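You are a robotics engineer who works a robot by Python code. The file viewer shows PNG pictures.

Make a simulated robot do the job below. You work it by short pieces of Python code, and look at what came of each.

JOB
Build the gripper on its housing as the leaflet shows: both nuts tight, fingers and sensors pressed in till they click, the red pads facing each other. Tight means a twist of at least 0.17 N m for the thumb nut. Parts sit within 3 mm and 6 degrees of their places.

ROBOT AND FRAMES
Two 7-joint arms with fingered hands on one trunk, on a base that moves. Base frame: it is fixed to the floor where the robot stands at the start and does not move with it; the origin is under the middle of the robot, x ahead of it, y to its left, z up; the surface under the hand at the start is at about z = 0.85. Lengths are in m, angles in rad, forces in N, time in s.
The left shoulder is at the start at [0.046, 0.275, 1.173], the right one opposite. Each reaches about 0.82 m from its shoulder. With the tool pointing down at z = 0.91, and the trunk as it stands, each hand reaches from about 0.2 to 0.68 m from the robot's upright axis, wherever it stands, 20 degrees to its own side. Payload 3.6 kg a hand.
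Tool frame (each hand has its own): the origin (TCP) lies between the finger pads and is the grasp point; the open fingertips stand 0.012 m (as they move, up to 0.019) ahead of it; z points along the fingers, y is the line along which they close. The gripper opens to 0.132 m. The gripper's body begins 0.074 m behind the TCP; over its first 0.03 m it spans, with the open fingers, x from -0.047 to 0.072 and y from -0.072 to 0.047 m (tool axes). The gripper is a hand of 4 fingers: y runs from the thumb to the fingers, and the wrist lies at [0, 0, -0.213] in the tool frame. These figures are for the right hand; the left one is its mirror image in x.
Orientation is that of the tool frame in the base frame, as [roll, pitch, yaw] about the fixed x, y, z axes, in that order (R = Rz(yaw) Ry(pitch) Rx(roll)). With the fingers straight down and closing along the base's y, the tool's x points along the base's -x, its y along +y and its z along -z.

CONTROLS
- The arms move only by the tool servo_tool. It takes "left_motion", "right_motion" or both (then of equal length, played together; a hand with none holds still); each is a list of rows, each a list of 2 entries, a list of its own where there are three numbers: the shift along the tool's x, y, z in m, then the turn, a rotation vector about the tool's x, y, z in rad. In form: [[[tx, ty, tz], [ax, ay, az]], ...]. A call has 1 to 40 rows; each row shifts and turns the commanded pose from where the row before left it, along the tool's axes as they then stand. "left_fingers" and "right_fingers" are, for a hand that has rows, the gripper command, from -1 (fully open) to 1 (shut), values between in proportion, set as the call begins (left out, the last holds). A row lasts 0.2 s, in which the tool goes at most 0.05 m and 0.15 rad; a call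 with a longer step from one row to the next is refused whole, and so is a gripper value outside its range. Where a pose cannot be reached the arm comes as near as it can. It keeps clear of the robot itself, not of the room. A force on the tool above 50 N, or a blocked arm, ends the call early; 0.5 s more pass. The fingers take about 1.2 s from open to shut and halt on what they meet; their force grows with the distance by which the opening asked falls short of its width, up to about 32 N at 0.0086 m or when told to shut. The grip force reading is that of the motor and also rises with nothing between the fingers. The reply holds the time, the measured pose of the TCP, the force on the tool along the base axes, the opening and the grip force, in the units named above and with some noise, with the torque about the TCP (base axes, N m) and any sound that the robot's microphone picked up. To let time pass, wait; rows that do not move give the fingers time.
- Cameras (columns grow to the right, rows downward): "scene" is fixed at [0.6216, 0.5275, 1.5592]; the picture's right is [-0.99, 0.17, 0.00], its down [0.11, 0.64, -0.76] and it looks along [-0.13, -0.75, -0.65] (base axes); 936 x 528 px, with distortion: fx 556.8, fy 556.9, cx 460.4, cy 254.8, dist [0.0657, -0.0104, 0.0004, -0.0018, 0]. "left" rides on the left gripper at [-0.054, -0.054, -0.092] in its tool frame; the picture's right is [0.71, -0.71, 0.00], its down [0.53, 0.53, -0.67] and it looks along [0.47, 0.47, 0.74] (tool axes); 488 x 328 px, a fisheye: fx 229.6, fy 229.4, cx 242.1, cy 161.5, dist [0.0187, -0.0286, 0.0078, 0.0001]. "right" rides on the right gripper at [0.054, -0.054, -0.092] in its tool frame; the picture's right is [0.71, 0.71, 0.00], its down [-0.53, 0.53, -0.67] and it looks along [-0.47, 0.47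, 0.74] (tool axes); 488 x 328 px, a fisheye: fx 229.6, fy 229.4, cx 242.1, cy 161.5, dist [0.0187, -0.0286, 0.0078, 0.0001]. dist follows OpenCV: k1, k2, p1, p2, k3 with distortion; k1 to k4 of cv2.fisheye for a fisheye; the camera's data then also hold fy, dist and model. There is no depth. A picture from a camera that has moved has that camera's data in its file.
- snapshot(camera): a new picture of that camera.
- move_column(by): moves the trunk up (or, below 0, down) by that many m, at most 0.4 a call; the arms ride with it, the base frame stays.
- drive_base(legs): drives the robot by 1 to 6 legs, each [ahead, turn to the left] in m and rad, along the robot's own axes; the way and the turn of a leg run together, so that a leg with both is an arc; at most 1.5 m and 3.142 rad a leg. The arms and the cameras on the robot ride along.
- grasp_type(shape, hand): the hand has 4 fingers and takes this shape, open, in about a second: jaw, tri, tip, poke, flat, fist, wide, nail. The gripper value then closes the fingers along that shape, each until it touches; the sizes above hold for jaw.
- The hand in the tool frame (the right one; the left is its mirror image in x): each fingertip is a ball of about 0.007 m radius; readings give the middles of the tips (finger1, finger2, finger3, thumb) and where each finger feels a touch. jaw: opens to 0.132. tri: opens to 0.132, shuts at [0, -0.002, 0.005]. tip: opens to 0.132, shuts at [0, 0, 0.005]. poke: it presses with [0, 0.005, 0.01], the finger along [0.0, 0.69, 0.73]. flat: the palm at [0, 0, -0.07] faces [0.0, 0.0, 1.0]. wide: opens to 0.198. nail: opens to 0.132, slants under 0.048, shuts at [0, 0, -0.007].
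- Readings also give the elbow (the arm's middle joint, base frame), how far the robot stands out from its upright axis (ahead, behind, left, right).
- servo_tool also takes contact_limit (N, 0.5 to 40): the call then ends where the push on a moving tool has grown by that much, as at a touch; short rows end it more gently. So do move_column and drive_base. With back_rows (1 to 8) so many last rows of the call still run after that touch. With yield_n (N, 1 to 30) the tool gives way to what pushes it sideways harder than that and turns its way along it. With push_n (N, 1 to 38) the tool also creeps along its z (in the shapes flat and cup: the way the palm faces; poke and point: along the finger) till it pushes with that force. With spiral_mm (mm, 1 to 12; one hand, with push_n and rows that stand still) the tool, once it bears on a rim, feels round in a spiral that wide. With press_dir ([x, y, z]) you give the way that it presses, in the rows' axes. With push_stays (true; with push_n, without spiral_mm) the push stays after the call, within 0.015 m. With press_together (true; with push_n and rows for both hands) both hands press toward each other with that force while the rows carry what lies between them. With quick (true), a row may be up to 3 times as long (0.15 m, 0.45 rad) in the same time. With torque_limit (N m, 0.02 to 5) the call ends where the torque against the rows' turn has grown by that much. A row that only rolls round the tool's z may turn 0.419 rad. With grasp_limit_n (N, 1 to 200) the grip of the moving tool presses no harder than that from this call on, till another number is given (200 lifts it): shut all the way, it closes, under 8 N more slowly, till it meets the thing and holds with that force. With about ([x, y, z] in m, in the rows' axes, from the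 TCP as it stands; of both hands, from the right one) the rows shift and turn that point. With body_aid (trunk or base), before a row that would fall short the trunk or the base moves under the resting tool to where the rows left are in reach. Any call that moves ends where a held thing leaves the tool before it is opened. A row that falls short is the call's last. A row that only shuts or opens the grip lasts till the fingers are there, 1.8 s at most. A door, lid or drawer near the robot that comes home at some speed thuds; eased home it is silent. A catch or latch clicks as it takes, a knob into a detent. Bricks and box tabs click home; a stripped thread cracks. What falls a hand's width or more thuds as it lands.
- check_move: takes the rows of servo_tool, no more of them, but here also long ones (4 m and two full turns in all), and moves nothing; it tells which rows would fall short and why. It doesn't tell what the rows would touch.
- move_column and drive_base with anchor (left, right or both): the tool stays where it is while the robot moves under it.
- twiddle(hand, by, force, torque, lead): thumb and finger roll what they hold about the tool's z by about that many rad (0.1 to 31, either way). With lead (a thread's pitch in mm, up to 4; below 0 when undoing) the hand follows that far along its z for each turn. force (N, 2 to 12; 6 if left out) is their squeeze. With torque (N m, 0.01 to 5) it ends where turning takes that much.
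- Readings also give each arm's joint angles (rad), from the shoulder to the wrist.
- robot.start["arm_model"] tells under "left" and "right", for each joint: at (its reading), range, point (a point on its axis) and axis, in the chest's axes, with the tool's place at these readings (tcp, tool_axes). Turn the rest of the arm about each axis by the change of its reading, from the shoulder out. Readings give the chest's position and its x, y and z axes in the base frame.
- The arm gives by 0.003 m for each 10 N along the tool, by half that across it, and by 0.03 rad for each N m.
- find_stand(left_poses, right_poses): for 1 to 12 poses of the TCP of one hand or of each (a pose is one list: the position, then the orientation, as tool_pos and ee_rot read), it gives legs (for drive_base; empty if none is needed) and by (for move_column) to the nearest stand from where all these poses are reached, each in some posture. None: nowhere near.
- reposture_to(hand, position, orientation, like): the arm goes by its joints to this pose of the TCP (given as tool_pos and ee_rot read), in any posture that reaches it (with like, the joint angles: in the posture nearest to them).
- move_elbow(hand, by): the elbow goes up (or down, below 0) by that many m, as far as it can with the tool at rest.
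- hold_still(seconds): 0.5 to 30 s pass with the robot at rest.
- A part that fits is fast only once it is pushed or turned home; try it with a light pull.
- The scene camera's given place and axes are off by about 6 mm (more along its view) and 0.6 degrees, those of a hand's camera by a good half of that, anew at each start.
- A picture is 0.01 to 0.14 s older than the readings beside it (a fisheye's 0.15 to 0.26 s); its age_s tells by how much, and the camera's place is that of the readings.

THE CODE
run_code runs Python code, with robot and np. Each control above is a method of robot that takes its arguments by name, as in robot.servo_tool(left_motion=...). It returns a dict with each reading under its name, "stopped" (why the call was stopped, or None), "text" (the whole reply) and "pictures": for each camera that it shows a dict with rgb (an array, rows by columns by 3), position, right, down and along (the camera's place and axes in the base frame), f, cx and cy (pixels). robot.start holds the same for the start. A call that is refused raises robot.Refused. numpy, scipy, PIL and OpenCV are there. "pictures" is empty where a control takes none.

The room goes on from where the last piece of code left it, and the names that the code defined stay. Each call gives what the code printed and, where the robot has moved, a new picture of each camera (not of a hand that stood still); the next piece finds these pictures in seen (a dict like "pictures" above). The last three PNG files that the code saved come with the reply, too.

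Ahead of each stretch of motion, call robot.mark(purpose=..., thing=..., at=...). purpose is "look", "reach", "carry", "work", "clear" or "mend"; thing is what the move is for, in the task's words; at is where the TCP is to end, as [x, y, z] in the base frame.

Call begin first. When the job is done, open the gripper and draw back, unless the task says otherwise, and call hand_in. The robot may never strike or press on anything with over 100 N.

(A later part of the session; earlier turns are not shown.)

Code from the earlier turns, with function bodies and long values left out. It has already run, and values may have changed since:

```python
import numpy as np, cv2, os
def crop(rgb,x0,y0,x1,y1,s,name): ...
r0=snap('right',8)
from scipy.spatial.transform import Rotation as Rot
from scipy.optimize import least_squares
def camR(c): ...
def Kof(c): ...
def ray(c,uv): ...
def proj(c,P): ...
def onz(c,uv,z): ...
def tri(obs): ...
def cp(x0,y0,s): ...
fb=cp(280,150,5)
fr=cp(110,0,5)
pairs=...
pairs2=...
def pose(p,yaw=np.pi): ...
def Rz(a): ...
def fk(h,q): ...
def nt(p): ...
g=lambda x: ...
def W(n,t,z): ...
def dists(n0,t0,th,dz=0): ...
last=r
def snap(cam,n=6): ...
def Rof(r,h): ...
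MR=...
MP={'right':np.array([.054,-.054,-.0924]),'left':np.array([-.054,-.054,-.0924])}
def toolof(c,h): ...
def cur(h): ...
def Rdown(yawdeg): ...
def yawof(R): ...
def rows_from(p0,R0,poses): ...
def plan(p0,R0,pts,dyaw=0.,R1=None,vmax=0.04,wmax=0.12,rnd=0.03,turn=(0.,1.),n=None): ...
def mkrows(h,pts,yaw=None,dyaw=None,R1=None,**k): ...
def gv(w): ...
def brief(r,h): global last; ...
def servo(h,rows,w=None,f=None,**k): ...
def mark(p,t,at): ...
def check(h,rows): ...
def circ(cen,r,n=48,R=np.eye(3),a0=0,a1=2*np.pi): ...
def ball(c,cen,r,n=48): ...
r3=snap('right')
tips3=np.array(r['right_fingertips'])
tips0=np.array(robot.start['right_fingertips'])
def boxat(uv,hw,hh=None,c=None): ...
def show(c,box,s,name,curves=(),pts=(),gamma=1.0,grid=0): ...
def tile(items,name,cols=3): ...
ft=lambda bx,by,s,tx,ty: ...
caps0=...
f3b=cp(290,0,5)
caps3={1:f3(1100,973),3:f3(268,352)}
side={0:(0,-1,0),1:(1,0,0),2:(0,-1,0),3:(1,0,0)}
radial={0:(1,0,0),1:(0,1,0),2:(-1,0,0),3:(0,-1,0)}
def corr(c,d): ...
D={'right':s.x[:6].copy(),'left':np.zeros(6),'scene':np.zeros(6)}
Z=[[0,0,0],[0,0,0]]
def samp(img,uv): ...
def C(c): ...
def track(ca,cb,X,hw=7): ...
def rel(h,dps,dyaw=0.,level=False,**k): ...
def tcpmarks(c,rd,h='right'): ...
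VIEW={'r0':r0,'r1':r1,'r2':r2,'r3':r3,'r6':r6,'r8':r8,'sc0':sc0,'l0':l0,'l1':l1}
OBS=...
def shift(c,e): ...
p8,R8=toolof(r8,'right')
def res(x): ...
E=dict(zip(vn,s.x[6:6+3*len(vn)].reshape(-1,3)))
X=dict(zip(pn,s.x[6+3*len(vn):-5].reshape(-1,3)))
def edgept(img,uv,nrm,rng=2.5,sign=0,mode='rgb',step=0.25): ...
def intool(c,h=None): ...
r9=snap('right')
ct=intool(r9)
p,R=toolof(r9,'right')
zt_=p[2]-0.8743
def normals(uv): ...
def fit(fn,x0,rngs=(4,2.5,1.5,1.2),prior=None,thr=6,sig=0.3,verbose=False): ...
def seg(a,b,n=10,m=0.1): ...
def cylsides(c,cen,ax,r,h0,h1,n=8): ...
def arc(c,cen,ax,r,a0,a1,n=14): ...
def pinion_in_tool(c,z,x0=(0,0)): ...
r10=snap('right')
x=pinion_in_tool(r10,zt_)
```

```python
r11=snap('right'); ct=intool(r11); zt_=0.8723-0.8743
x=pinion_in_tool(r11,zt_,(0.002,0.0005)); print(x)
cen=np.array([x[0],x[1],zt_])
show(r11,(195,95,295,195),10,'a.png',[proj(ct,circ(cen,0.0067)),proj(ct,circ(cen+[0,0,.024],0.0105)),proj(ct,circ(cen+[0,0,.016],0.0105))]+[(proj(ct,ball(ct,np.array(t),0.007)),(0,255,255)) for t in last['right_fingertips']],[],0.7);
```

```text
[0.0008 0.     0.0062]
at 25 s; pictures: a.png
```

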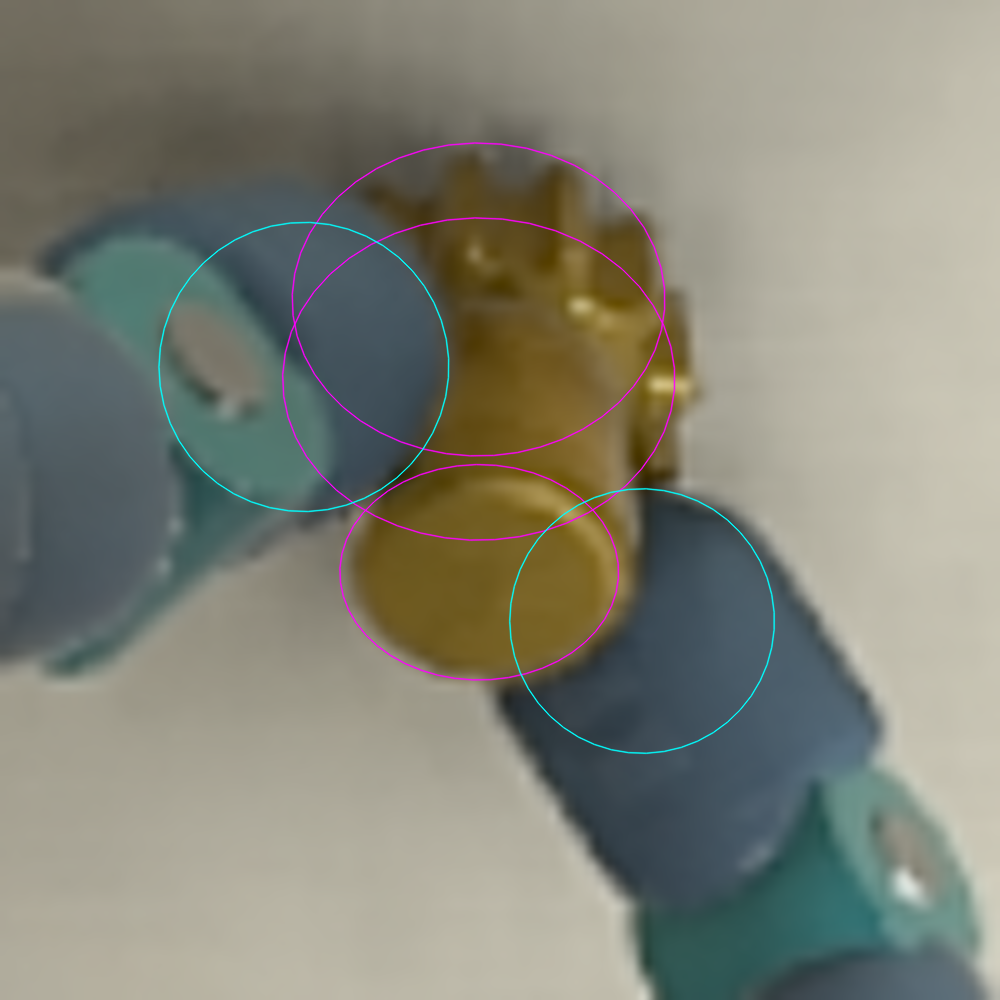

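```python
fl1=cp(135,0,10); fl2=cp(325,0,12); fh=cp(440,205,12)
for k,(a,b) in pairs.items():
    if k in('pinion','fing1_top','rackA_end','rackB_end','rackB_post'): continue
    OBS[k]=[('sc0',a),('r0',b)]
for k,(a,b) in pairs2.items(): OBS[k]=[('sc0',a),('l0',b)]
OBS['rackB'].append(('sc0',fb(608,236))); OBS['leaf'].append(('sc0',(346.3,261.5)))
for k,uv in {'nut1':(264,708),'nut2':(557,706),'sen1':(771,717),'sen2':(1047,745),'trayc':(130,782),'trayc2':(1192,872),'covc':(195,387),'covh':(264,243),'cover_corner':(1187,150),'tray_corner':(1335,66)}.items(): OBS[k].append(('l1',fl1(*uv)))
for k,uv in {'hs_corner_far_l':(1215,508),'hs_far_r':(1160,825),'hs_near_l':(305,377),'sock_far':(903,835),'bolt_fl':(885,270),'bolt_nl':(327,193),'pin_top':(780,598),'studfar_top':(1182,685)}.items(): OBS[k].append(('l1',fl2(*uv)))
def BA(extra=None,verbose=True):
    global E,X
    vn=[n for n in VIEW if VIEW[n]['cam']!='scene' and any(n==m for v in OBS.values() for m,_ in v)]; pn=list(OBS); cams=['right','left','scene']
    def unpack(x): return dict(zip(cams,x[:18].reshape(3,6))),dict(zip(vn,x[18:18+3*len(vn)].reshape(-1,3))),dict(zip(pn,x[18+3*len(vn):-5].reshape(-1,3))),x[-5:]
    byv={}
    for k,v in OBS.items():
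        for n,uv in v: byv.setdefault(n,[]).append((k,uv))
    def res(x):
        Dd,E,X,y=unpack(x); out=[]
        for h in cams:
            m=1.7 if h=='scene' else 1; out+=[Dd[h][:3]/np.array([0.002,0.002,0.007])/m,Dd[h][3:]/0.0035/m]
        out+=[e/0.0007 for e in E.values()]
        for n,v in byv.items():
            c=shift(corr(VIEW[n],Dd[VIEW[n]['cam']]),E.get(n,0)); out.append(((proj(c,[X[k] for k,_ in v])-[uv for _,uv in v])/0.4).ravel())
        d=Dd['right']
        for c,T,caps,o in ((r0,tips0,caps0,y[1:3]),(r3,tips3,caps3,y[3:5])):
            p,R=toolof(c,'right')
            for i,uv in caps.items(): out.append((proj(corr(c,d),p+R@(T[i]+np.array(side[i])*y[0]+np.array(radial[i])*o[0]+[0,0,o[1]]))-uv)/1.2)
        q=R8.T@(X['pin8']-p8-E['r8']); out.append([(q[0]+0.013)/0.001,q[1]/0.001,(X['pin8'][2]-X['pin2'][2])/0.0002,(X['pin6'][2]-X['pin2'][2])/0.0002,(X['pin2'][2]-0.8743)/0.001])
        if extra: out.append(extra(Dd,E,X))
        return np.concatenate(out)
    X0=[tri([(C(VIEW[n]),uv) for n,uv in v])[0] if len(v)>1 else onz(C(VIEW[v[0][0]]),v[0][1],0.875) for v in OBS.values()]
    s=least_squares(res,np.r_[np.concatenate([D[h] for h in cams]),np.zeros(3*len(vn)),np.ravel(X0),0.008,0,-0.012,0.01,-0.01],x_scale=0.001,loss='soft_l1',f_scale=1.5,max_nfev=30)
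    Dd,E,X,y=unpack(s.x); sd=np.sqrt(np.diag(np.linalg.inv(s.jac.T@s.jac)))
    for i,h in enumerate(cams): D[h]=Dd[h].copy(); print(h,np.round(Dd[h]*1000,1),np.round(sd[6*i:6*i+6]*1000,1))
    print('cost',s.cost,len(s.fun)-len(s.x))
def ex(Dd,E,X):
    top=[X[k][2] for k in ('hs_corner_far_l','hs_far_r','hs_near_l','hs_near_r')]
    return np.r_[(np.array(top)-np.mean(top))/0.0003,(X['leaf'][2]-0.851)/0.002,(X['tray_corner'][2]-X['trayc'][2])/0.0005,(X['trayc2'][2]-X['trayc'][2])/0.0005,(X['nut1'][2]-X['nut2'][2])/0.0003,(X['sen1'][2]-X['sen2'][2])/0.0003]
BA(ex)
for k,v in X.items(): print(k,v)
hc=(X['studfar_top']+X['studnear_top'])/2; print(hc)
rows=mkrows('right',[(0.676,-0.365,0.975),(hc[0],hc[1],0.975),(hc[0],hc[1],0.962)],yaw=249,turn=(0.2,0.95),rnd=0.05); check('right',rows)
```

```text
right [ 0.7  0.8  7.5  2.8 -2.1  1.5] [0.4 1.  1.5 2.2 2.1 2.3]
left [ 0.6  0.8  0.1 -0.1 -0.7 -0.3] [1.5 1.5 1.6 3.1 2.5 2.1]
scene [-2.1  5.1 11.2 -3.6 -0.6  3. ] [2.6 3.5 3.5 3.2 2.5 3.2]
cost 20.303293198769268 91
pin2 [ 0.6662 -0.3626  0.8744]
pin6 [ 0.6648 -0.3632  0.8744]
pin8 [ 0.677  -0.3661  0.8744]
leaf [ 0.6995 -0.2984  0.8511]
bp_near [ 0.517  -0.2007  0.8602]
bp_far [ 0.474  -0.3105  0.8545]
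f1c2 [ 0.6005 -0.3468  0.848 ]
rackB [ 0.5788 -0.4533  0.8794]
studfar_top [ 0.4223 -0.295   0.9259]
studnear_top [ 0.4698 -0.1726  0.9263]
pin_top [ 0.4468 -0.2326  0.9122]
hs_corner_far_l [ 0.4421 -0.3147  0.9138]
hs_far_r [ 0.3939 -0.2958  0.914 ]
hs_near_l [ 0.4979 -0.1694  0.9139]
hs_near_r [ 0.4492 -0.1533  0.914 ]
sock_far [ 0.3962 -0.2565  0.8968]
sock_near [ 0.4247 -0.1821  0.8973]
bolt_fl [ 0.47   -0.2961  0.8568]
bolt_nl [ 0.5054 -0.2024  0.8567]
rackA_post [ 0.487  -0.5458  0.8785]
tray_corner [ 0.5691 -0.0734  0.8542]
cover_corner [ 0.5684 -0.0455  0.871 ]
nut1 [0.5608 0.1365 0.8712]
nut2 [0.5332 0.0908 0.8712]
sen1 [0.5182 0.054  0.8922]
sen2 [0.4927 0.0172 0.8922]
trayc [0.5608 0.1761 0.8543]
trayc2 [0.4472 0.0118 0.8543]
covc [0.615  0.1119 0.8718]
covh [0.6297 0.0876 0.872 ]
[ 0.4461 -0.2338  0.9261]
14 rows: every row is in reach
right fingertips at the last pose, as now bent (base frame): [[0.415, -0.318, 0.963], [0.435, -0.231, 0.957], [0.478, -0.152, 0.965], [0.457, -0.239, 0.957]]
at 25 s; pictures: scene
```

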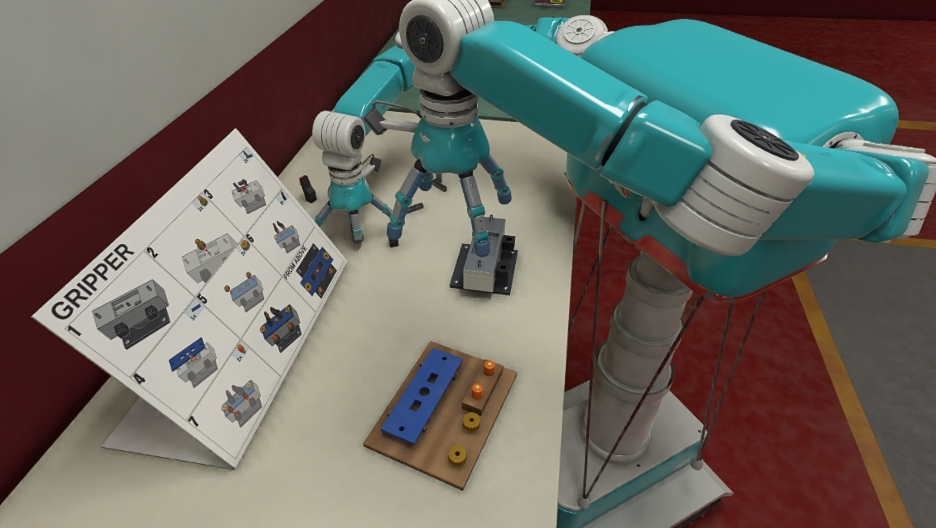

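```python
mark('carry','pinion',(0.446,-0.2335,0.958))
rows=mkrows('right',[(0.676,-0.365,0.975),(0.452,-0.237,0.975),(0.446,-0.2335,0.958)],yaw=249,turn=(0.2,0.95),rnd=0.05,vmax=0.035)
r=servo('right',rows,f=1,grasp_limit_n=10); print(r['right_elbow'])
```

```text
t 27.8 stopped: None | tool_pos=[0.4457, -0.2326, 0.9564] wrist_force=[-0.3, 0.8, -1.0] moment=[0.02, 0.0, -0.01] width=0.0104 gripper_force=10.3 joint angles=[1.396, 0.831, -1.161, 2.222, -1.559, 1.618, 2.34]
   > right_touch: [-, [0.0013, 0.0071, 0.005], -, [0.0007, -0.0053, 0.005]]
   > right joints allow a turn about the tool's z of: [0.524, -5.236]
   pose [ 0.4454 -0.2332  0.9561] yaw 249.23 z [ 0.0003  0.0022 -1.    ] tips [[0.0788, 0.0004, 0.0026], [-0.0002, 0.0111, 0.0053], [-0.075, 0.0005, 0.0039], [-0.0006, -0.0099, 0.0054]]
[0.5331, -0.5092, 1.1549]
at 28 s; pictures: scene, right
```

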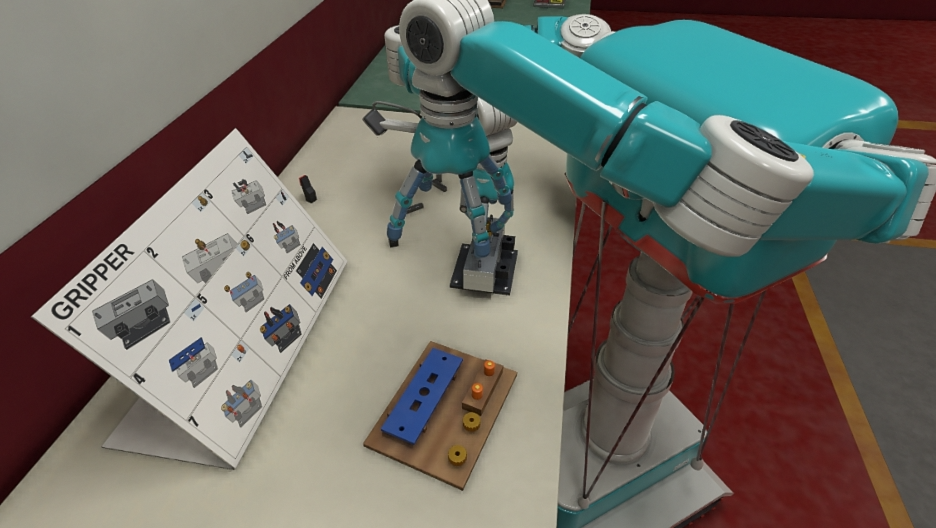

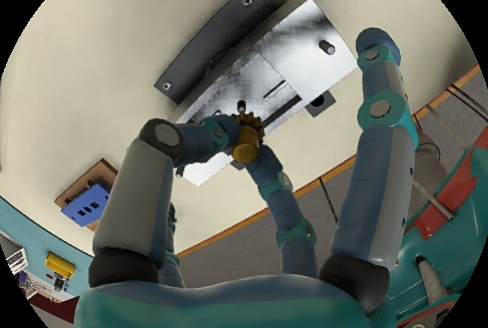

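```python
r12=snap('right',10); sc12=snap('scene')
show(r12,(110,10,390,230),5,'a.png',gamma=0.9); show(r12,(185,50,305,180),10,'b.png',gamma=0.9);
```

```text
at 28 s; pictures: a.png, b.png
```

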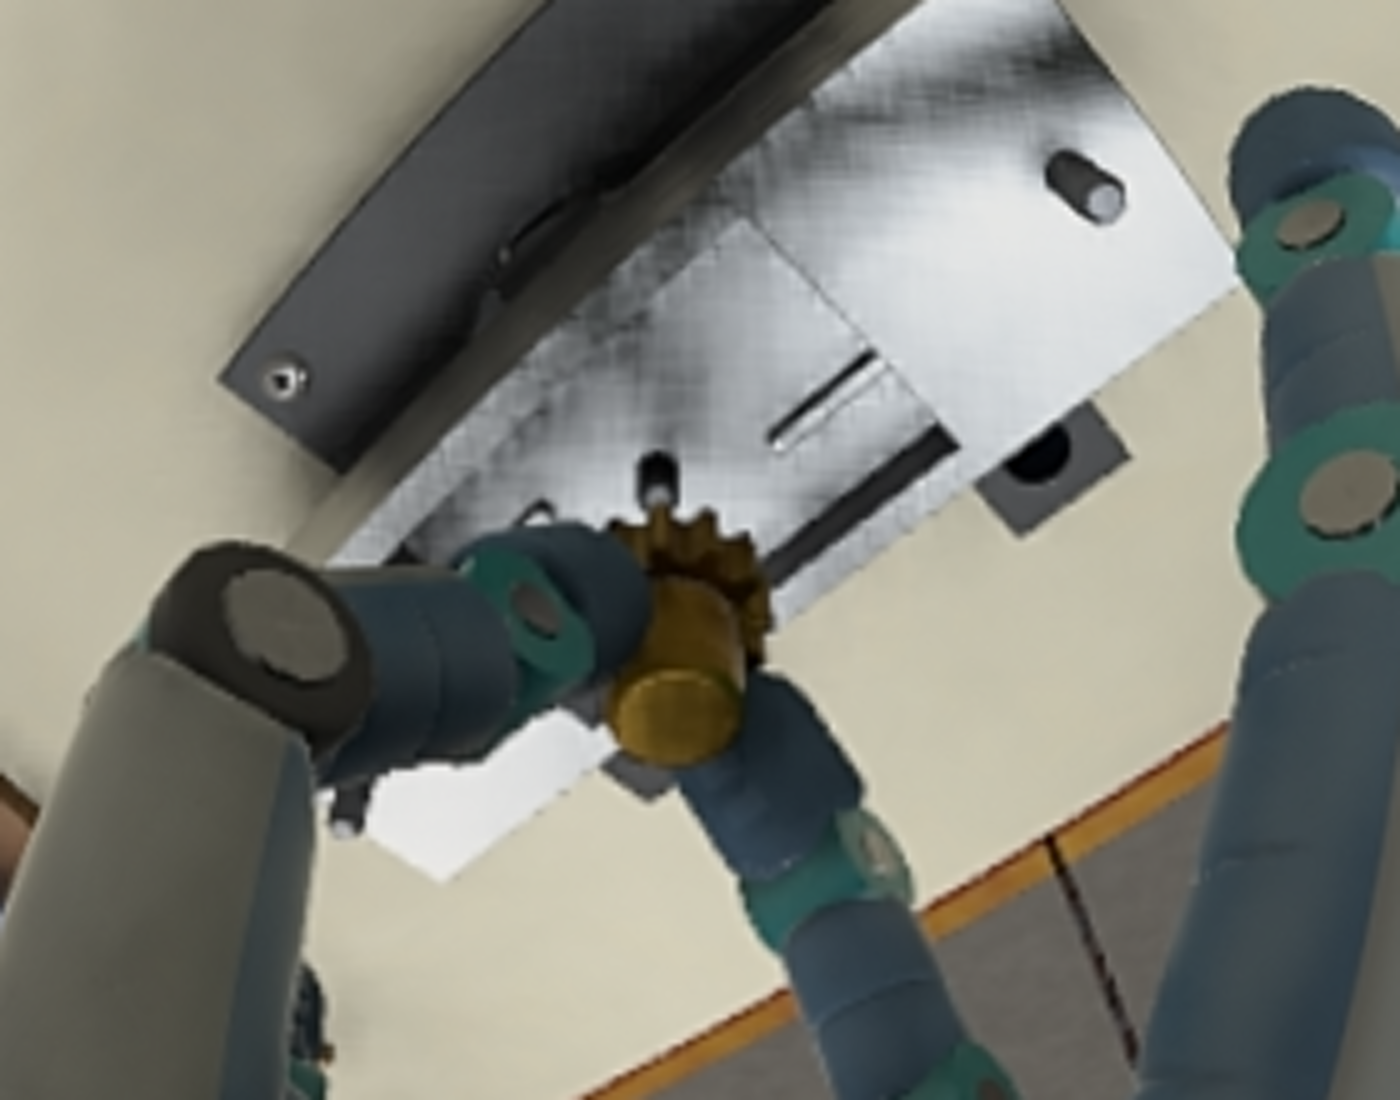

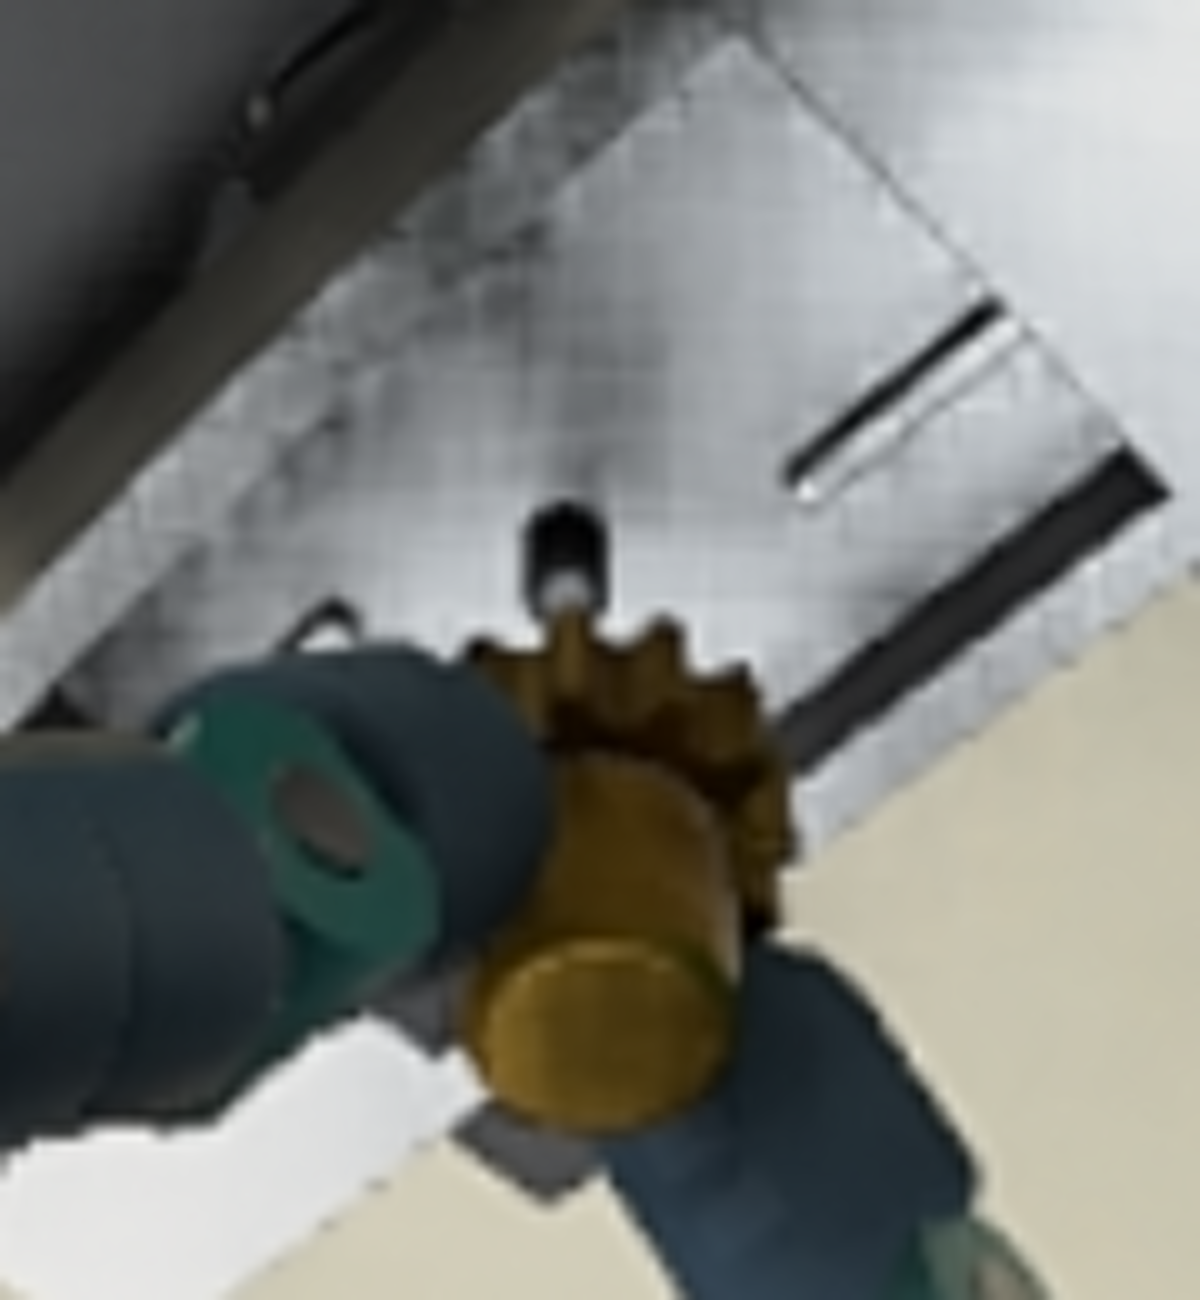

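```python
VIEW['r12']=r12; g=cp(110,10,5)
for k,uv in {'studfar_top':(1103,204),'studnear_top':(345,828),'pin_top':(658,496),'hs_near_r':(442,884),'bolt_nl':(285,380)}.items(): OBS[k].append(('r12',g(*uv)))
OBS['bp_near_top']=[('r12',g(217,378)),('r0',fr(836,742)),('r3',f3b(795,826))]; OBS.pop('bp_near')
BA(ex)
for k in ('studfar_top','studnear_top','pin_top','hs_corner_far_l','hs_far_r','hs_near_l','hs_near_r','sock_far','sock_near','bp_near_top'): print(k,X[k])
print(E['r12'])
c=shift(C(r12),E['r12']); hc=(X['studfar_top']+X['studnear_top'])/2; u=X['studnear_top']-X['studfar_top']; th=np.arctan2(u[1],u[0]); zt=X['hs_near_r'][2]
print(hc,np.degrees(th),np.linalg.norm(u))
toH=lambda P:Rz(th).T@(P-np.array([hc[0],hc[1],zt]))
gb=cp(185,50,10)
for n,uv,z in (('pk1',g(748,217),0),('pk2',g(960,447),0),('edge far',g(800,105),0),('edge near',g(1100,385),0),('end',g(1150,140),0),('pinbase',gb(566,535),-0.009),('floor/wall',gb(1000,545),-0.009),('floor/wall',gb(1000,545),-0.008),('ribtop end',gb(800,495),-0.004),('ribtop a',gb(905,400),-0.004),('ribtop b',gb(930,415),-0.004),('rib base',gb(890,380),-0.008),('sock corner',g(1132,458),-0.017),('sock corner2',g(1022,538),-0.017),('sock hole',g(1037,447),-0.017)):
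    print(n,toH(onz(c,uv,zt+z)))
```

```text
right [ 0.6  0.3  6.6  2.4 -1.1  2.6] [0.4 0.9 1.  2.  2.  2. ]
left [ 0.4  1.5  0.1 -0.4 -1.2  0.4] [1.4 1.5 1.5 3.1 2.5 2.1]
scene [-1.8  5.6  9.9 -3.3 -0.1  3.8] [2.5 3.4 3.4 3.2 2.4 3.1]
cost 25.839577557959252 103
studfar_top [ 0.4213 -0.2941  0.9262]
studnear_top [ 0.4691 -0.1721  0.9264]
pin_top [ 0.4455 -0.2332  0.9115]
hs_corner_far_l [ 0.4412 -0.3145  0.9138]
hs_far_r [ 0.393  -0.2956  0.9139]
hs_near_l [ 0.4972 -0.169   0.9139]
hs_near_r [ 0.4495 -0.1523  0.914 ]
sock_far [ 0.3953 -0.2562  0.8967]
sock_near [ 0.4239 -0.1815  0.8973]
bp_near_top [ 0.5161 -0.2006  0.8607]
[ 0.0001 -0.0006 -0.0002]
[ 0.4452 -0.2331  0.9263] 68.63167969285541 0.1310932868524296
pk1 [-0.0341 -0.0203  0.    ]
pk2 [-0.0339  0.0199  0.    ]
edge far [-0.0473 -0.0261  0.    ]
edge near [-0.0531  0.0248  0.    ]
end [-0.0763  0.0026  0.    ]
pinbase [-0.0007 -0.0009 -0.009 ]
floor/wall [-0.0215  0.0199 -0.009 ]
floor/wall [-0.0217  0.0194 -0.008 ]
ribtop end [-0.0154  0.0056 -0.004 ]
ribtop a [-0.0247  0.0051 -0.004 ]
ribtop b [-0.0252  0.007  -0.004 ]
rib base [-0.0241  0.005  -0.008 ]
sock corner [-0.0507  0.0482 -0.017 ]
sock corner2 [-0.0297  0.0482 -0.017 ]
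sock hole [-0.0403  0.0369 -0.017 ]
at 28 s; pictures: none, as the robot has not moved
```

```python
def handmask(c,polys=(),dil=2):
    a=c['rgbf']; m=((a[...,2]-a[...,0])>0.16*a[...,2]+2)|((a[...,1]-a[...,0])>0.25*a[...,1]+3)
    m=cv2.morphologyEx(m.astype(np.uint8),cv2.MORPH_OPEN,np.ones((3,3),np.uint8))
    for p in polys: cv2.fillPoly(m,[np.array(p,np.int32)],1)
    yy,xx=np.mgrid[:328,:488]; m[np.hypot(xx-c['cx'],yy-c['cy'])>246]=1
    c['mask']=cv2.dilate(m,np.ones((2*dil+1,2*dil+1),np.uint8))>0
PT=[(85,260),(100,190),(135,125),(160,112),(232,120),(225,150),(176,168),(165,270),(160,328),(60,328)]   # thumb link
PF=[(355,30),(402,25),(425,120),(405,280),(395,328),(320,328),(330,240),(355,130)]
HP=dict(a=.0765,b=.0255,pa=.034,pb=.020,pd=.009,su=.0655,sh=.0122,sr=.0028,pr=.0027,rv=.0052,rh=.005,ru=.015,ku=.040,kv=.048,kw=.017,kh=.0105)
def hcurves(c,H,h,sel=None):
    """H=(x,y,z,theta) of the housing's top centre; c a calibrated camera"""
    R=Rz(H[3]); o=np.array(H[:3]); w=lambda P:np.asarray(P)@R.T+o; cl=R.T@(c['position']-o); out=[]; up=np.array([0,0,1.])
    def add(n,P,**k):
        if sel is None or sel(n): out.append((n,proj(c,w(P)),k))
    a,b,pa,pb,pd=h['a'],h['b'],h['pa'],h['pb'],h['pd']; cc={'position':cl}
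    for s in (1,-1):
        add(f'long{s}',seg((-a,s*b,0),(a,s*b,0),50,.03)); add(f'end{s}',seg((s*a,-b,0),(s*a,b,0),18,.08))
        if cl[1]*s<pb-.01:
            add(f'pktop{s}',seg((-pa,s*pb,0),(pa,s*pb,0),24,.04)); add(f'pkfloor{s}',seg((-pa+.006,s*pb,-pd),(pa-.006,s*pb,-pd),20,.04))
        if cl[0]*s<pa-.01: add(f'pkend{s}',seg((s*pa,-pb,0),(s*pa,pb,0),14,.08))
        cen=np.array([s*h['su'],0,0])
        for P in cylsides(cc,cen,up,h['sr'],.001,h['sh']-.003,6): add(f'stud{s}',P)
        add(f'studbase{s}',arc(cc,cen,up,h['sr'],-70,70,6))
        add(f'sockv{s}',seg((s*h['ku']-h['kh'],h['kv'],-h['kw']),(s*h['ku']+h['kh'],h['kv'],-h['kw']),10))
    for P in cylsides(cc,np.array([0,0,-pd]),up,h['pr'],.001,.005,5): add('pin',P)
    add('pinbase',arc(cc,np.array([0,0,-pd]),up,h['pr'],-70,70,6))
    return out
handmask(r12,[PT,PF,[(229,110),(268,110),(268,165),(229,165)]])
keys=['a','b','pb','pd','sr','pr','kv']; H0=np.array([hc[0],hc[1],zt,th]); c12=shift(C(r12),E['r12'])
def fn(x):
    h=dict(HP); h.update(zip(keys,x[4:])); return [(r12,uv,o) for n,uv,o in hcurves(c12,x[:4],h)]
x,sd,T=fit(fn,np.r_[H0,[HP[k] for k in keys]],rngs=(2.5,1.5,1.2),verbose=True); print(x[:3],np.degrees(x[3]),dict(zip(keys,x[4:].round(5))),sd*1000)
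H12=x[:4].copy(); HP.update(zip(keys,x[4:]))
def vis(c,box,s,name,cur,T=None,gamma=.9):
    pts=[] if T is None else [p for t,n,w in T for p in t[w>0]]
    return show(c,box,s,name,cur,pts,gamma)
vis(r12,(140,0,380,200),6,'a.png',[uv for _,uv,_ in fn(x)],T);
```

```text
n 152 median|r| 0.12 rms 0.28
[ 0.4456 -0.2334  0.9137] 68.65726456201843 {'a': np.float64(0.07705), 'b': np.float64(0.02567), 'pb': np.float64(0.02053), 'pd': np.float64(0.00948), 'sr': np.float64(0.0028), 'pr': np.float64(0.00286), 'kv': np.float64(0.04883)} [0.0506 0.0527 0.1544 0.7012 0.0854 0.0422 0.08   0.1845 0.0458 0.0597 0.1059]
at 28 s; pictures: a.png
```

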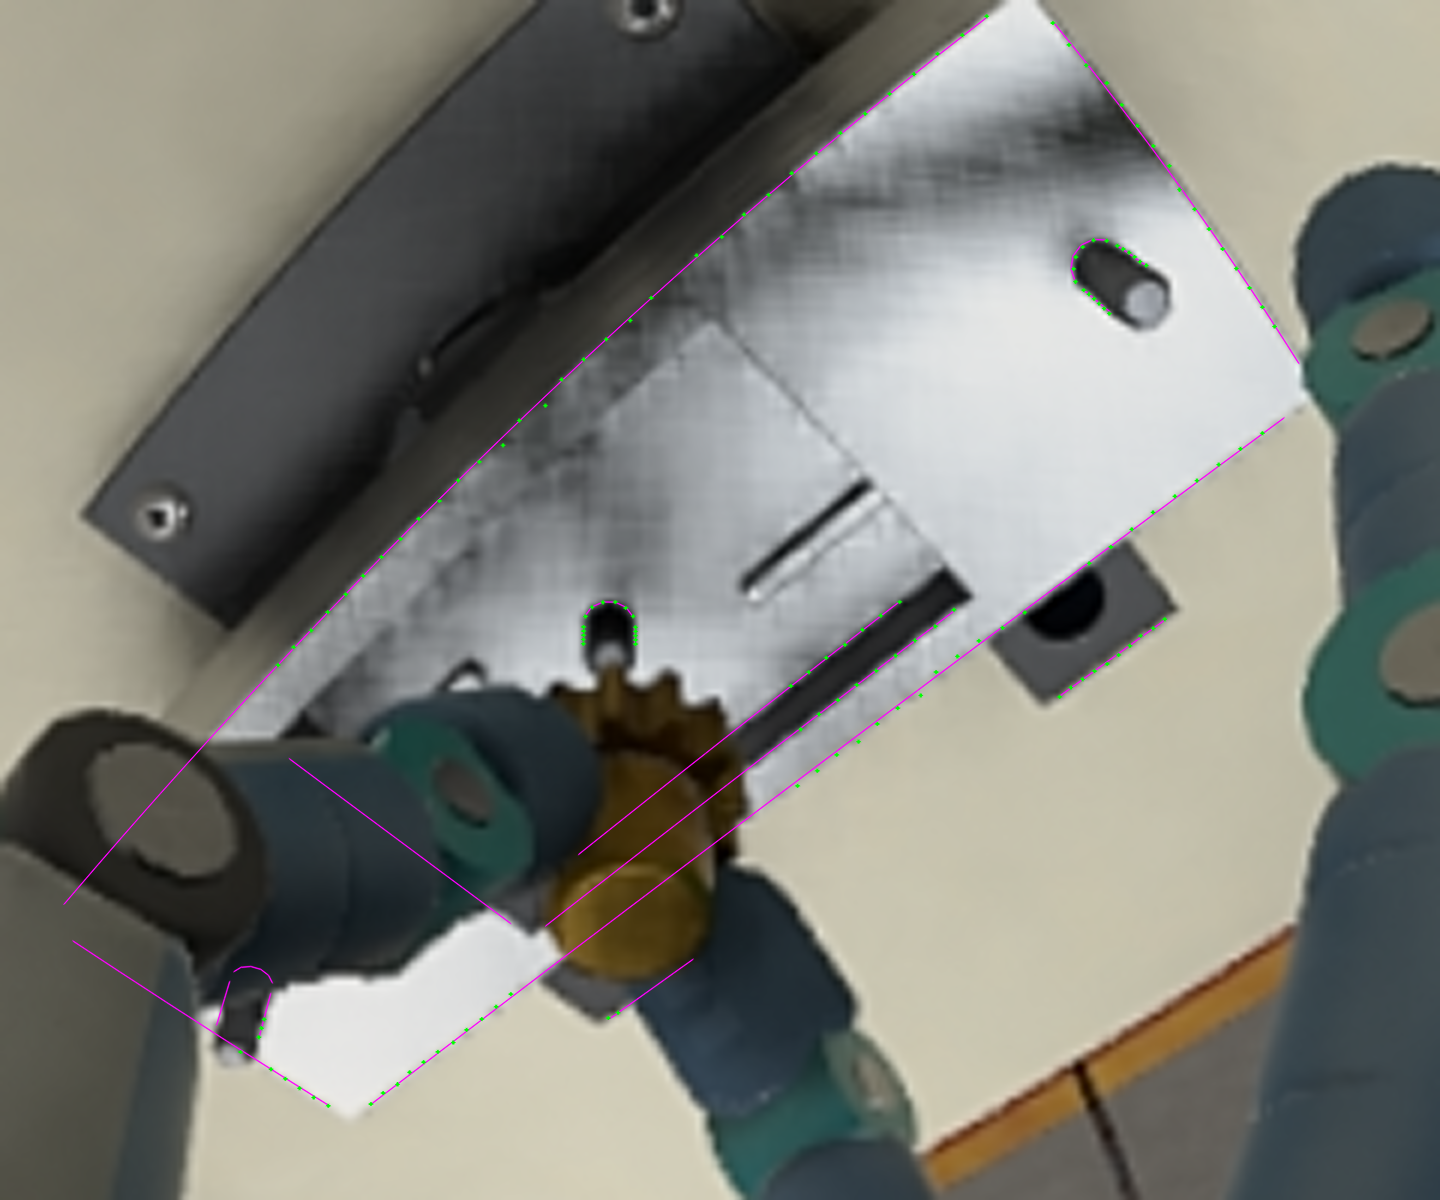

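```python
ct=intool(r12); r12b=dict(r12); r12b.pop('mask')
teeth=[gb(480,642),gb(572,612),gb(668,617),gb(748,668)]
def pin_model(x):
    top=x[:3]; ax=Rot.from_rotvec([x[3],x[4],0]).apply([0,0,1.]); return top,ax
def fn(x):
    top,ax=pin_model(x); r=x[5]; out=[(r12b,proj(ct,arc(ct,top+ax*.0005,-ax,r,110,250,20)),dict(mode=(1,0,-1)))]
    return out
def prior(x):
    top,ax=pin_model(x); Rp=Rot.from_rotvec([x[3],x[4],0]).as_matrix()
    P=[top+Rp@np.array([x[6]*np.cos(x[7]+np.radians(30*k)),x[6]*np.sin(x[7]+np.radians(30*k)),0.024]) for k in range(4)]
    side=proj(ct,cylsides(ct,top,-ax,x[5],-.006,-.002,3)[0]), proj(ct,cylsides(ct,top,-ax,x[5],-.006,-.002,3)[1])
    sd_=side[0] if side[0][0,0]>side[1][0,0] else side[1]
    return np.r_[((proj(ct,P)-teeth)/0.4).ravel(),(top[1]+ax[1]*.007-0.0006)/0.0004,(top[2]+0.0017)/0.001,x[3]/0.02,x[4]/0.04,(x[5]-0.0067)/0.0002,(x[6]-0.0107)/0.0005,(sd_[1,0]-gb(742,930)[0])/0.3]
x,sd,T=fit(fn,[0.0013,0.0005,-0.002,0,0,0.0067,0.0105,np.radians(-80)],rngs=(2,1.5),prior=prior,verbose=True); print(x,np.degrees(x[7]),sd)
top,ax=pin_model(x); bot=top+ax*0.024; print('bottom in tool',bot); XP=x.copy()
p12,R12=toolof(r12,'right'); p12=p12+E['r12']; axle=R12.T@(H12[:3]+[0,0,-0.002]-p12); print('axle top in tool',axle)
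Rp=Rot.from_rotvec([x[3],x[4],0]).as_matrix()
P=[top+Rp@np.array([x[6]*np.cos(x[7]+np.radians(30*k)),x[6]*np.sin(x[7]+np.radians(30*k)),0.024]) for k in range(12)]
show(r12,(200,85,290,175),12,'a.png',[proj(ct,circ(top,x[5],R=Rp)),proj(ct,circ(bot,x[6],R=Rp)),proj(ct,circ(bot,.003,R=Rp)),proj(ct,circ(top+ax*.016,x[5],R=Rp)),(proj(ct,circ(axle,0.0028)),(0,255,255))],proj(ct,P),0.6);
```

```text
n 20 median|r| 0.11 rms 0.25
[ 0.0018  0.0006 -0.002  -0.0149 -0.0042  0.0068  0.0105 -1.462 ] -83.76722909554563 [0.0004 0.0004 0.0005 0.0135 0.0155 0.0001 0.0002 0.025 ]
bottom in tool [0.0017 0.0009 0.022 ]
axle top in tool [-0.0003 -0.      0.0443]
at 28 s; pictures: a.png
```

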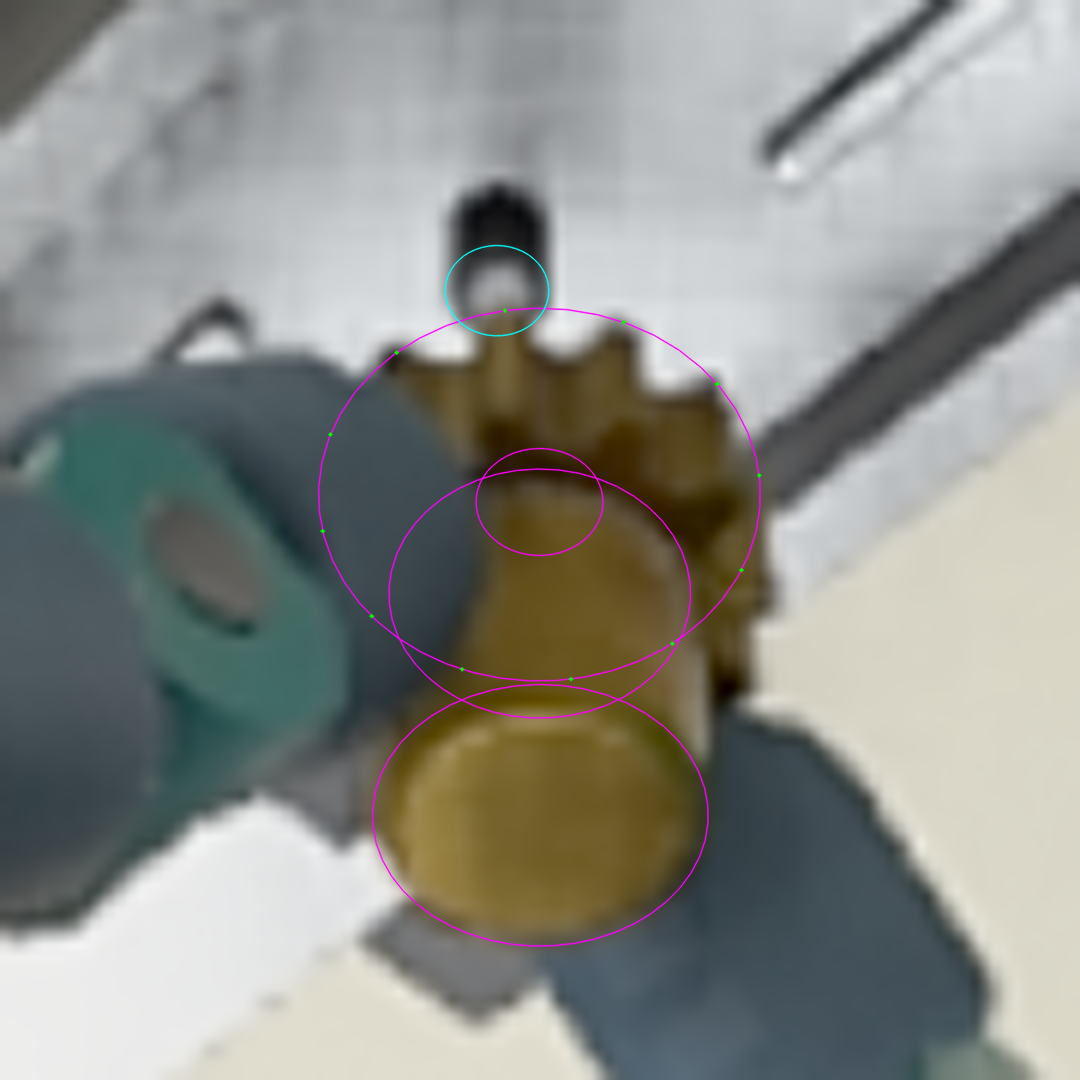

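```python
H=H12.copy(); HR=Rz(H[3]); Ho=H[:3].copy()
def Hw(P): return np.asarray(P,float)@HR.T+Ho
def wH(P): return (np.asarray(P,float)-Ho)@HR
def posed(c,x):
    """calibrated camera with the tool's pose changed by x = (shift, turn about the TCP), base axes"""
    h=c['cam']; p,R=toolof(c,h); dR=Rot.from_rotvec(x[3:6]).as_matrix(); c2=C(c); c2['position']=p+x[:3]+dR@(c2['position']-p)
    c2['right'],c2['down'],c2['along']=(dR@camR(c2)).T; return c2,p+x[:3],dR@R
def locate(c,sel=None,more=None,name=None,box=(120,0,390,220),s=5,rngs=(3.5,2,1.2),x0=None):
    def fn(x):
        cc=posed(c,x)[0]; return [(c,uv,o) for n,uv,o in (hcurves(cc,H,HP,sel)+(more(cc) if more else []))]
    x,sd,T=fit(fn,np.zeros(6) if x0 is None else x0,rngs=rngs,prior=lambda x:np.r_[x[:3]/0.001,x[3:]/0.0012],verbose=True)
    cc,p,R=posed(c,x); c['cal']=cc; c['p']=p; c['R']=R; print('pose corr mm/mrad',np.round(x*1000,2),'sd',np.round(sd*1000,2))
    if name: vis(c,box,s,name,[uv for _,uv,_ in fn(x)],T)
    return p,R
def goto(h,p0,R0,pts,R1=None,dyaw=None,**k):
    if R1 is not None and dyaw is None: dyaw=(yawof(R1)-yawof(R0)+180)%360-180
    return plan(p0,R0,pts,dyaw or 0.,R1,**k)
p,R=locate(r12)
bot=np.array([0.0017,0.0008,0.022]); R1=Rdown(281)
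tg=Hw((0,0,0.002))-R1@bot; print(tg)
mark('carry','pinion',tg-[0,0,0.0115])
r=servo('right',goto('right',p,R,[tg+[0,0,0.008],tg],R1,vmax=0.007,turn=(0,.75),rnd=0.01))
```

```text
n 152 median|r| 0.12 rms 0.28
pose corr mm/mrad [ 0.11 -0.57 -0.17 -0.22  0.05  0.06] sd [0.05 0.06 0.09 1.   0.99 0.64]
[ 0.4461 -0.2316  0.9377]
t 29.8 stopped: None | tool_pos=[0.4473, -0.2325, 0.9397] wrist_force=[-0.4, 0.0, 0.1] moment=[-0.01, 0.0, -0.01] width=0.0104 gripper_force=9.7 joint angles=[1.365, 0.822, -1.189, 2.215, -1.607, 1.604, 1.785]
   > right_touch: [-, [0.0011, 0.0067, 0.0052], -, [0.0008, -0.0057, 0.0048]]
   > right joints allow a turn about the tool's z of: [1.222, -4.712]
   pose [ 0.4478 -0.2331  0.9402] yaw 280.71 z [ 0.0012  0.0021 -1.    ] tips [[0.0788, 0.0004, 0.0026], [-0.0002, 0.0111, 0.0053], [-0.075, 0.0005, 0.0039], [-0.0006, -0.0099, 0.0054]]
at 30 s; pictures: scene, right
```

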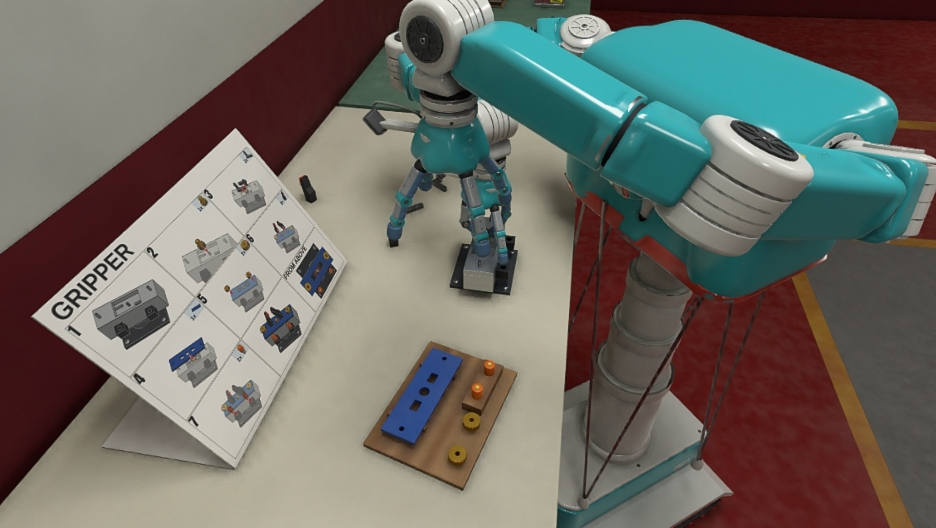

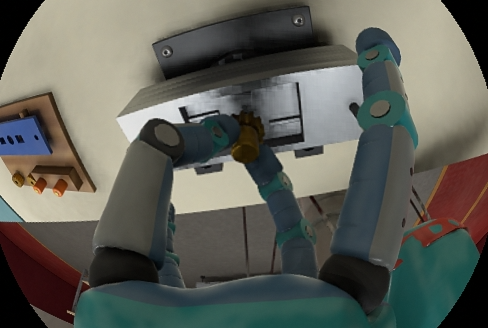

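```python
r13=snap('right',8); handmask(r13,[PT,PF,[(227,106),(268,106),(268,165),(227,165)]])
p,R=locate(r13,sel=lambda n:not n.startswith('pin'),name='a.png')
print('pinion bottom in H',wH(p+R@bot),'tilt',R[:,2])
ct=intool(r13); x=XP
show(r13,(200,85,290,175),12,'b.png',[proj(ct,circ(top,x[5],R=Rp)),proj(ct,circ(top+ax*.024,x[6],R=Rp))],proj(ct,P),0.6);
```

```text
n 134 median|r| 0.19 rms 0.28
pose corr mm/mrad [-1.12  0.85 -0.81  0.85 -0.11 -1.88] sd [0.06 0.06 0.1  1.02 0.89 0.68]
pinion bottom in H [-0.0003 -0.0008  0.0037] tilt [ 0.0013  0.0029 -1.    ]
at 30 s; pictures: a.png, b.png
```

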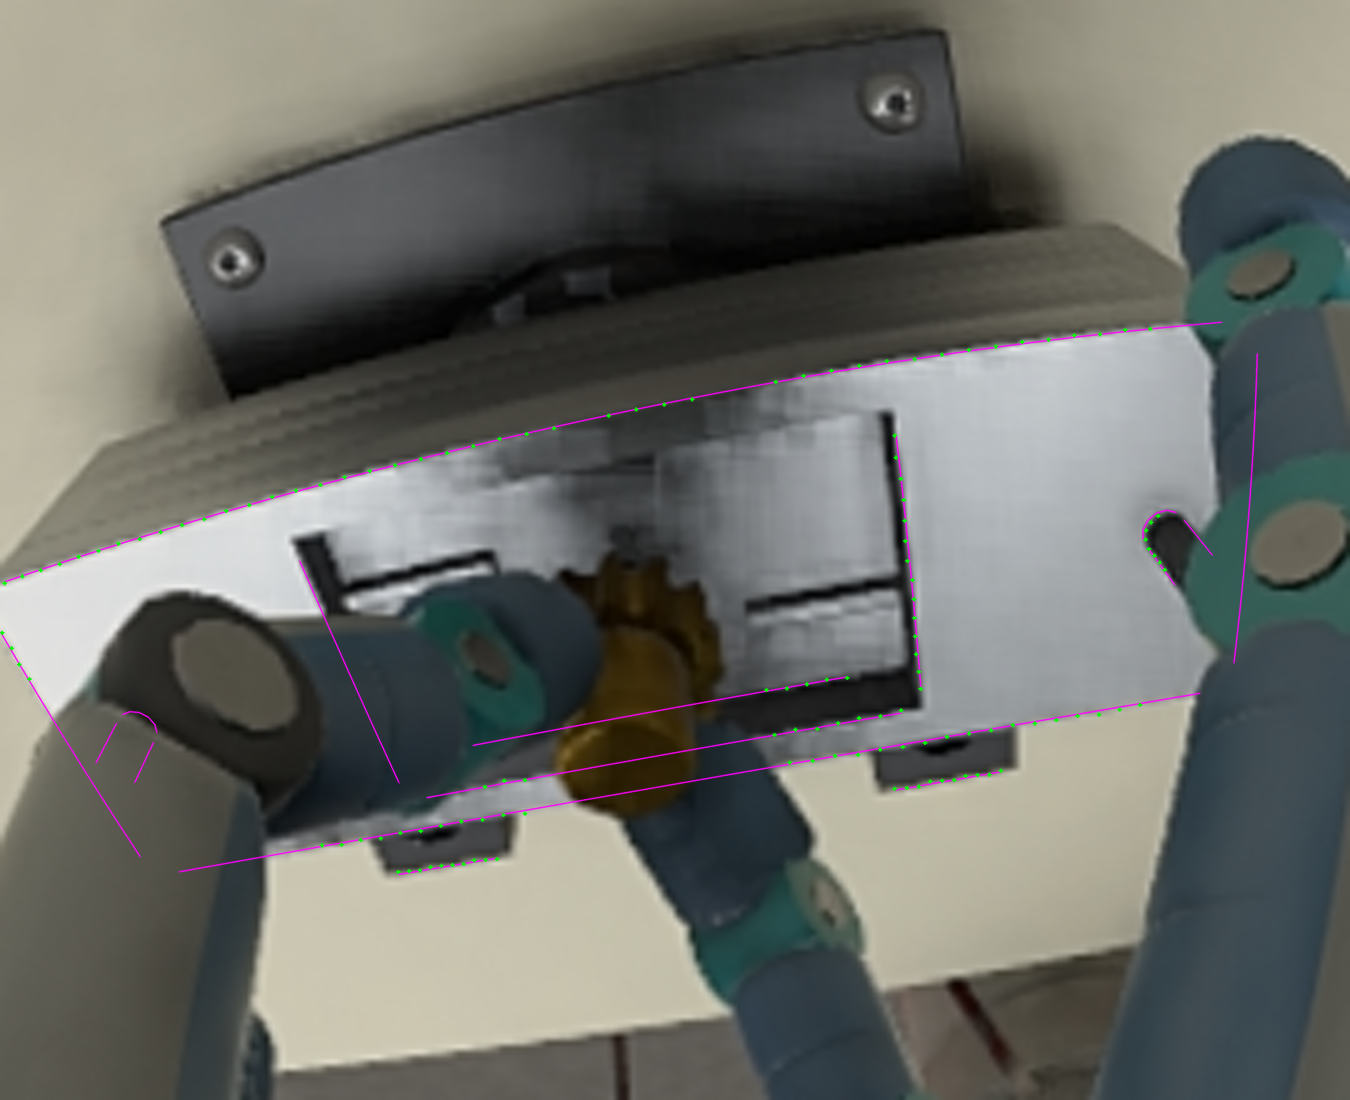

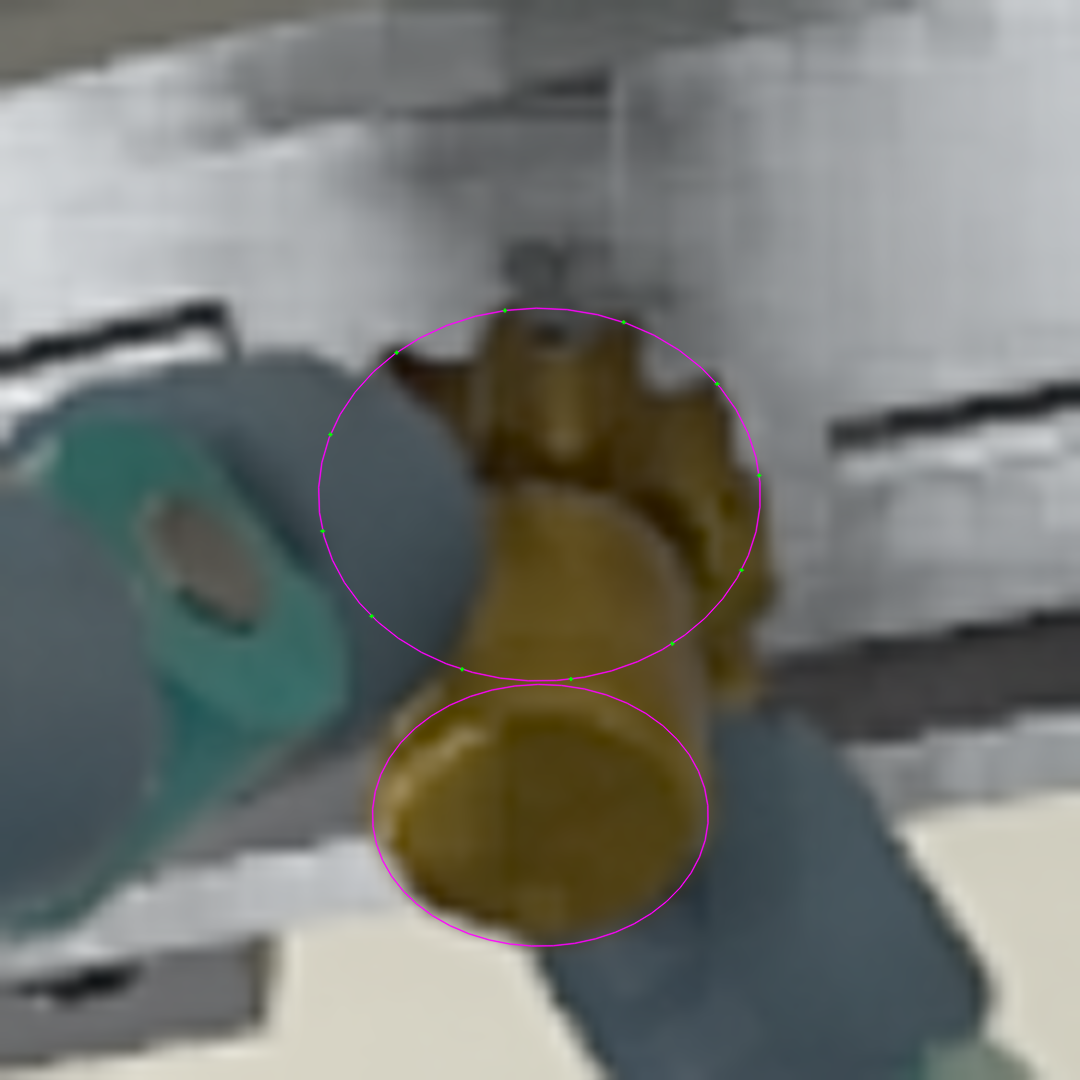

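```python
def steps(R,ds):
    return [[(R.T@np.array(d,float)).tolist(),[0,0,0]] for d in ds]
e=-wH(p+R@bot); e[2]=0; e=HR@e
rows=steps(R,[e*.7+[0,0,-.002],e*.3+[0,0,-.002]]+[[0,0,-.002]]*5+[[0,0,-.0012]])
r=servo('right',rows,contact_limit=2.5)
```

```text
t 32.1 stopped: stopped in row 8 (right hand): the force on the tool changed by as much as was asked; the commanded pose now lies on the row's line, as far along as the tool got | tool_pos=[0.446, -0.2322, 0.9259] wrist_force=[-0.2, -0.6, 1.3] moment=[0.01, 0.02, -0.01] width=0.0103 gripper_force=9.9 joint angles=[1.342, 0.806, -1.211, 2.211, -1.649, 1.59, 1.789]
   > right_touch: [-, [0.0003, 0.0066, 0.0054], -, [0.0011, -0.0061, 0.0051]]
   > right joints allow a turn about the tool's z of: [1.222, -4.712]
   > stopped in row 8 (right hand): the force on the tool changed by as much as was asked; the commanded pose now lies on the row's line, as far along as the tool got
   pose [ 0.4461 -0.2316  0.9256] yaw 280.65 z [ 0.0011  0.0007 -1.    ] tips [[0.0747, 0.0003, 0.0042], [-0.0002, 0.0111, 0.0053], [-0.075, 0.0005, 0.0039], [-0.0006, -0.0099, 0.0054]]
at 32 s; pictures: scene, right
```

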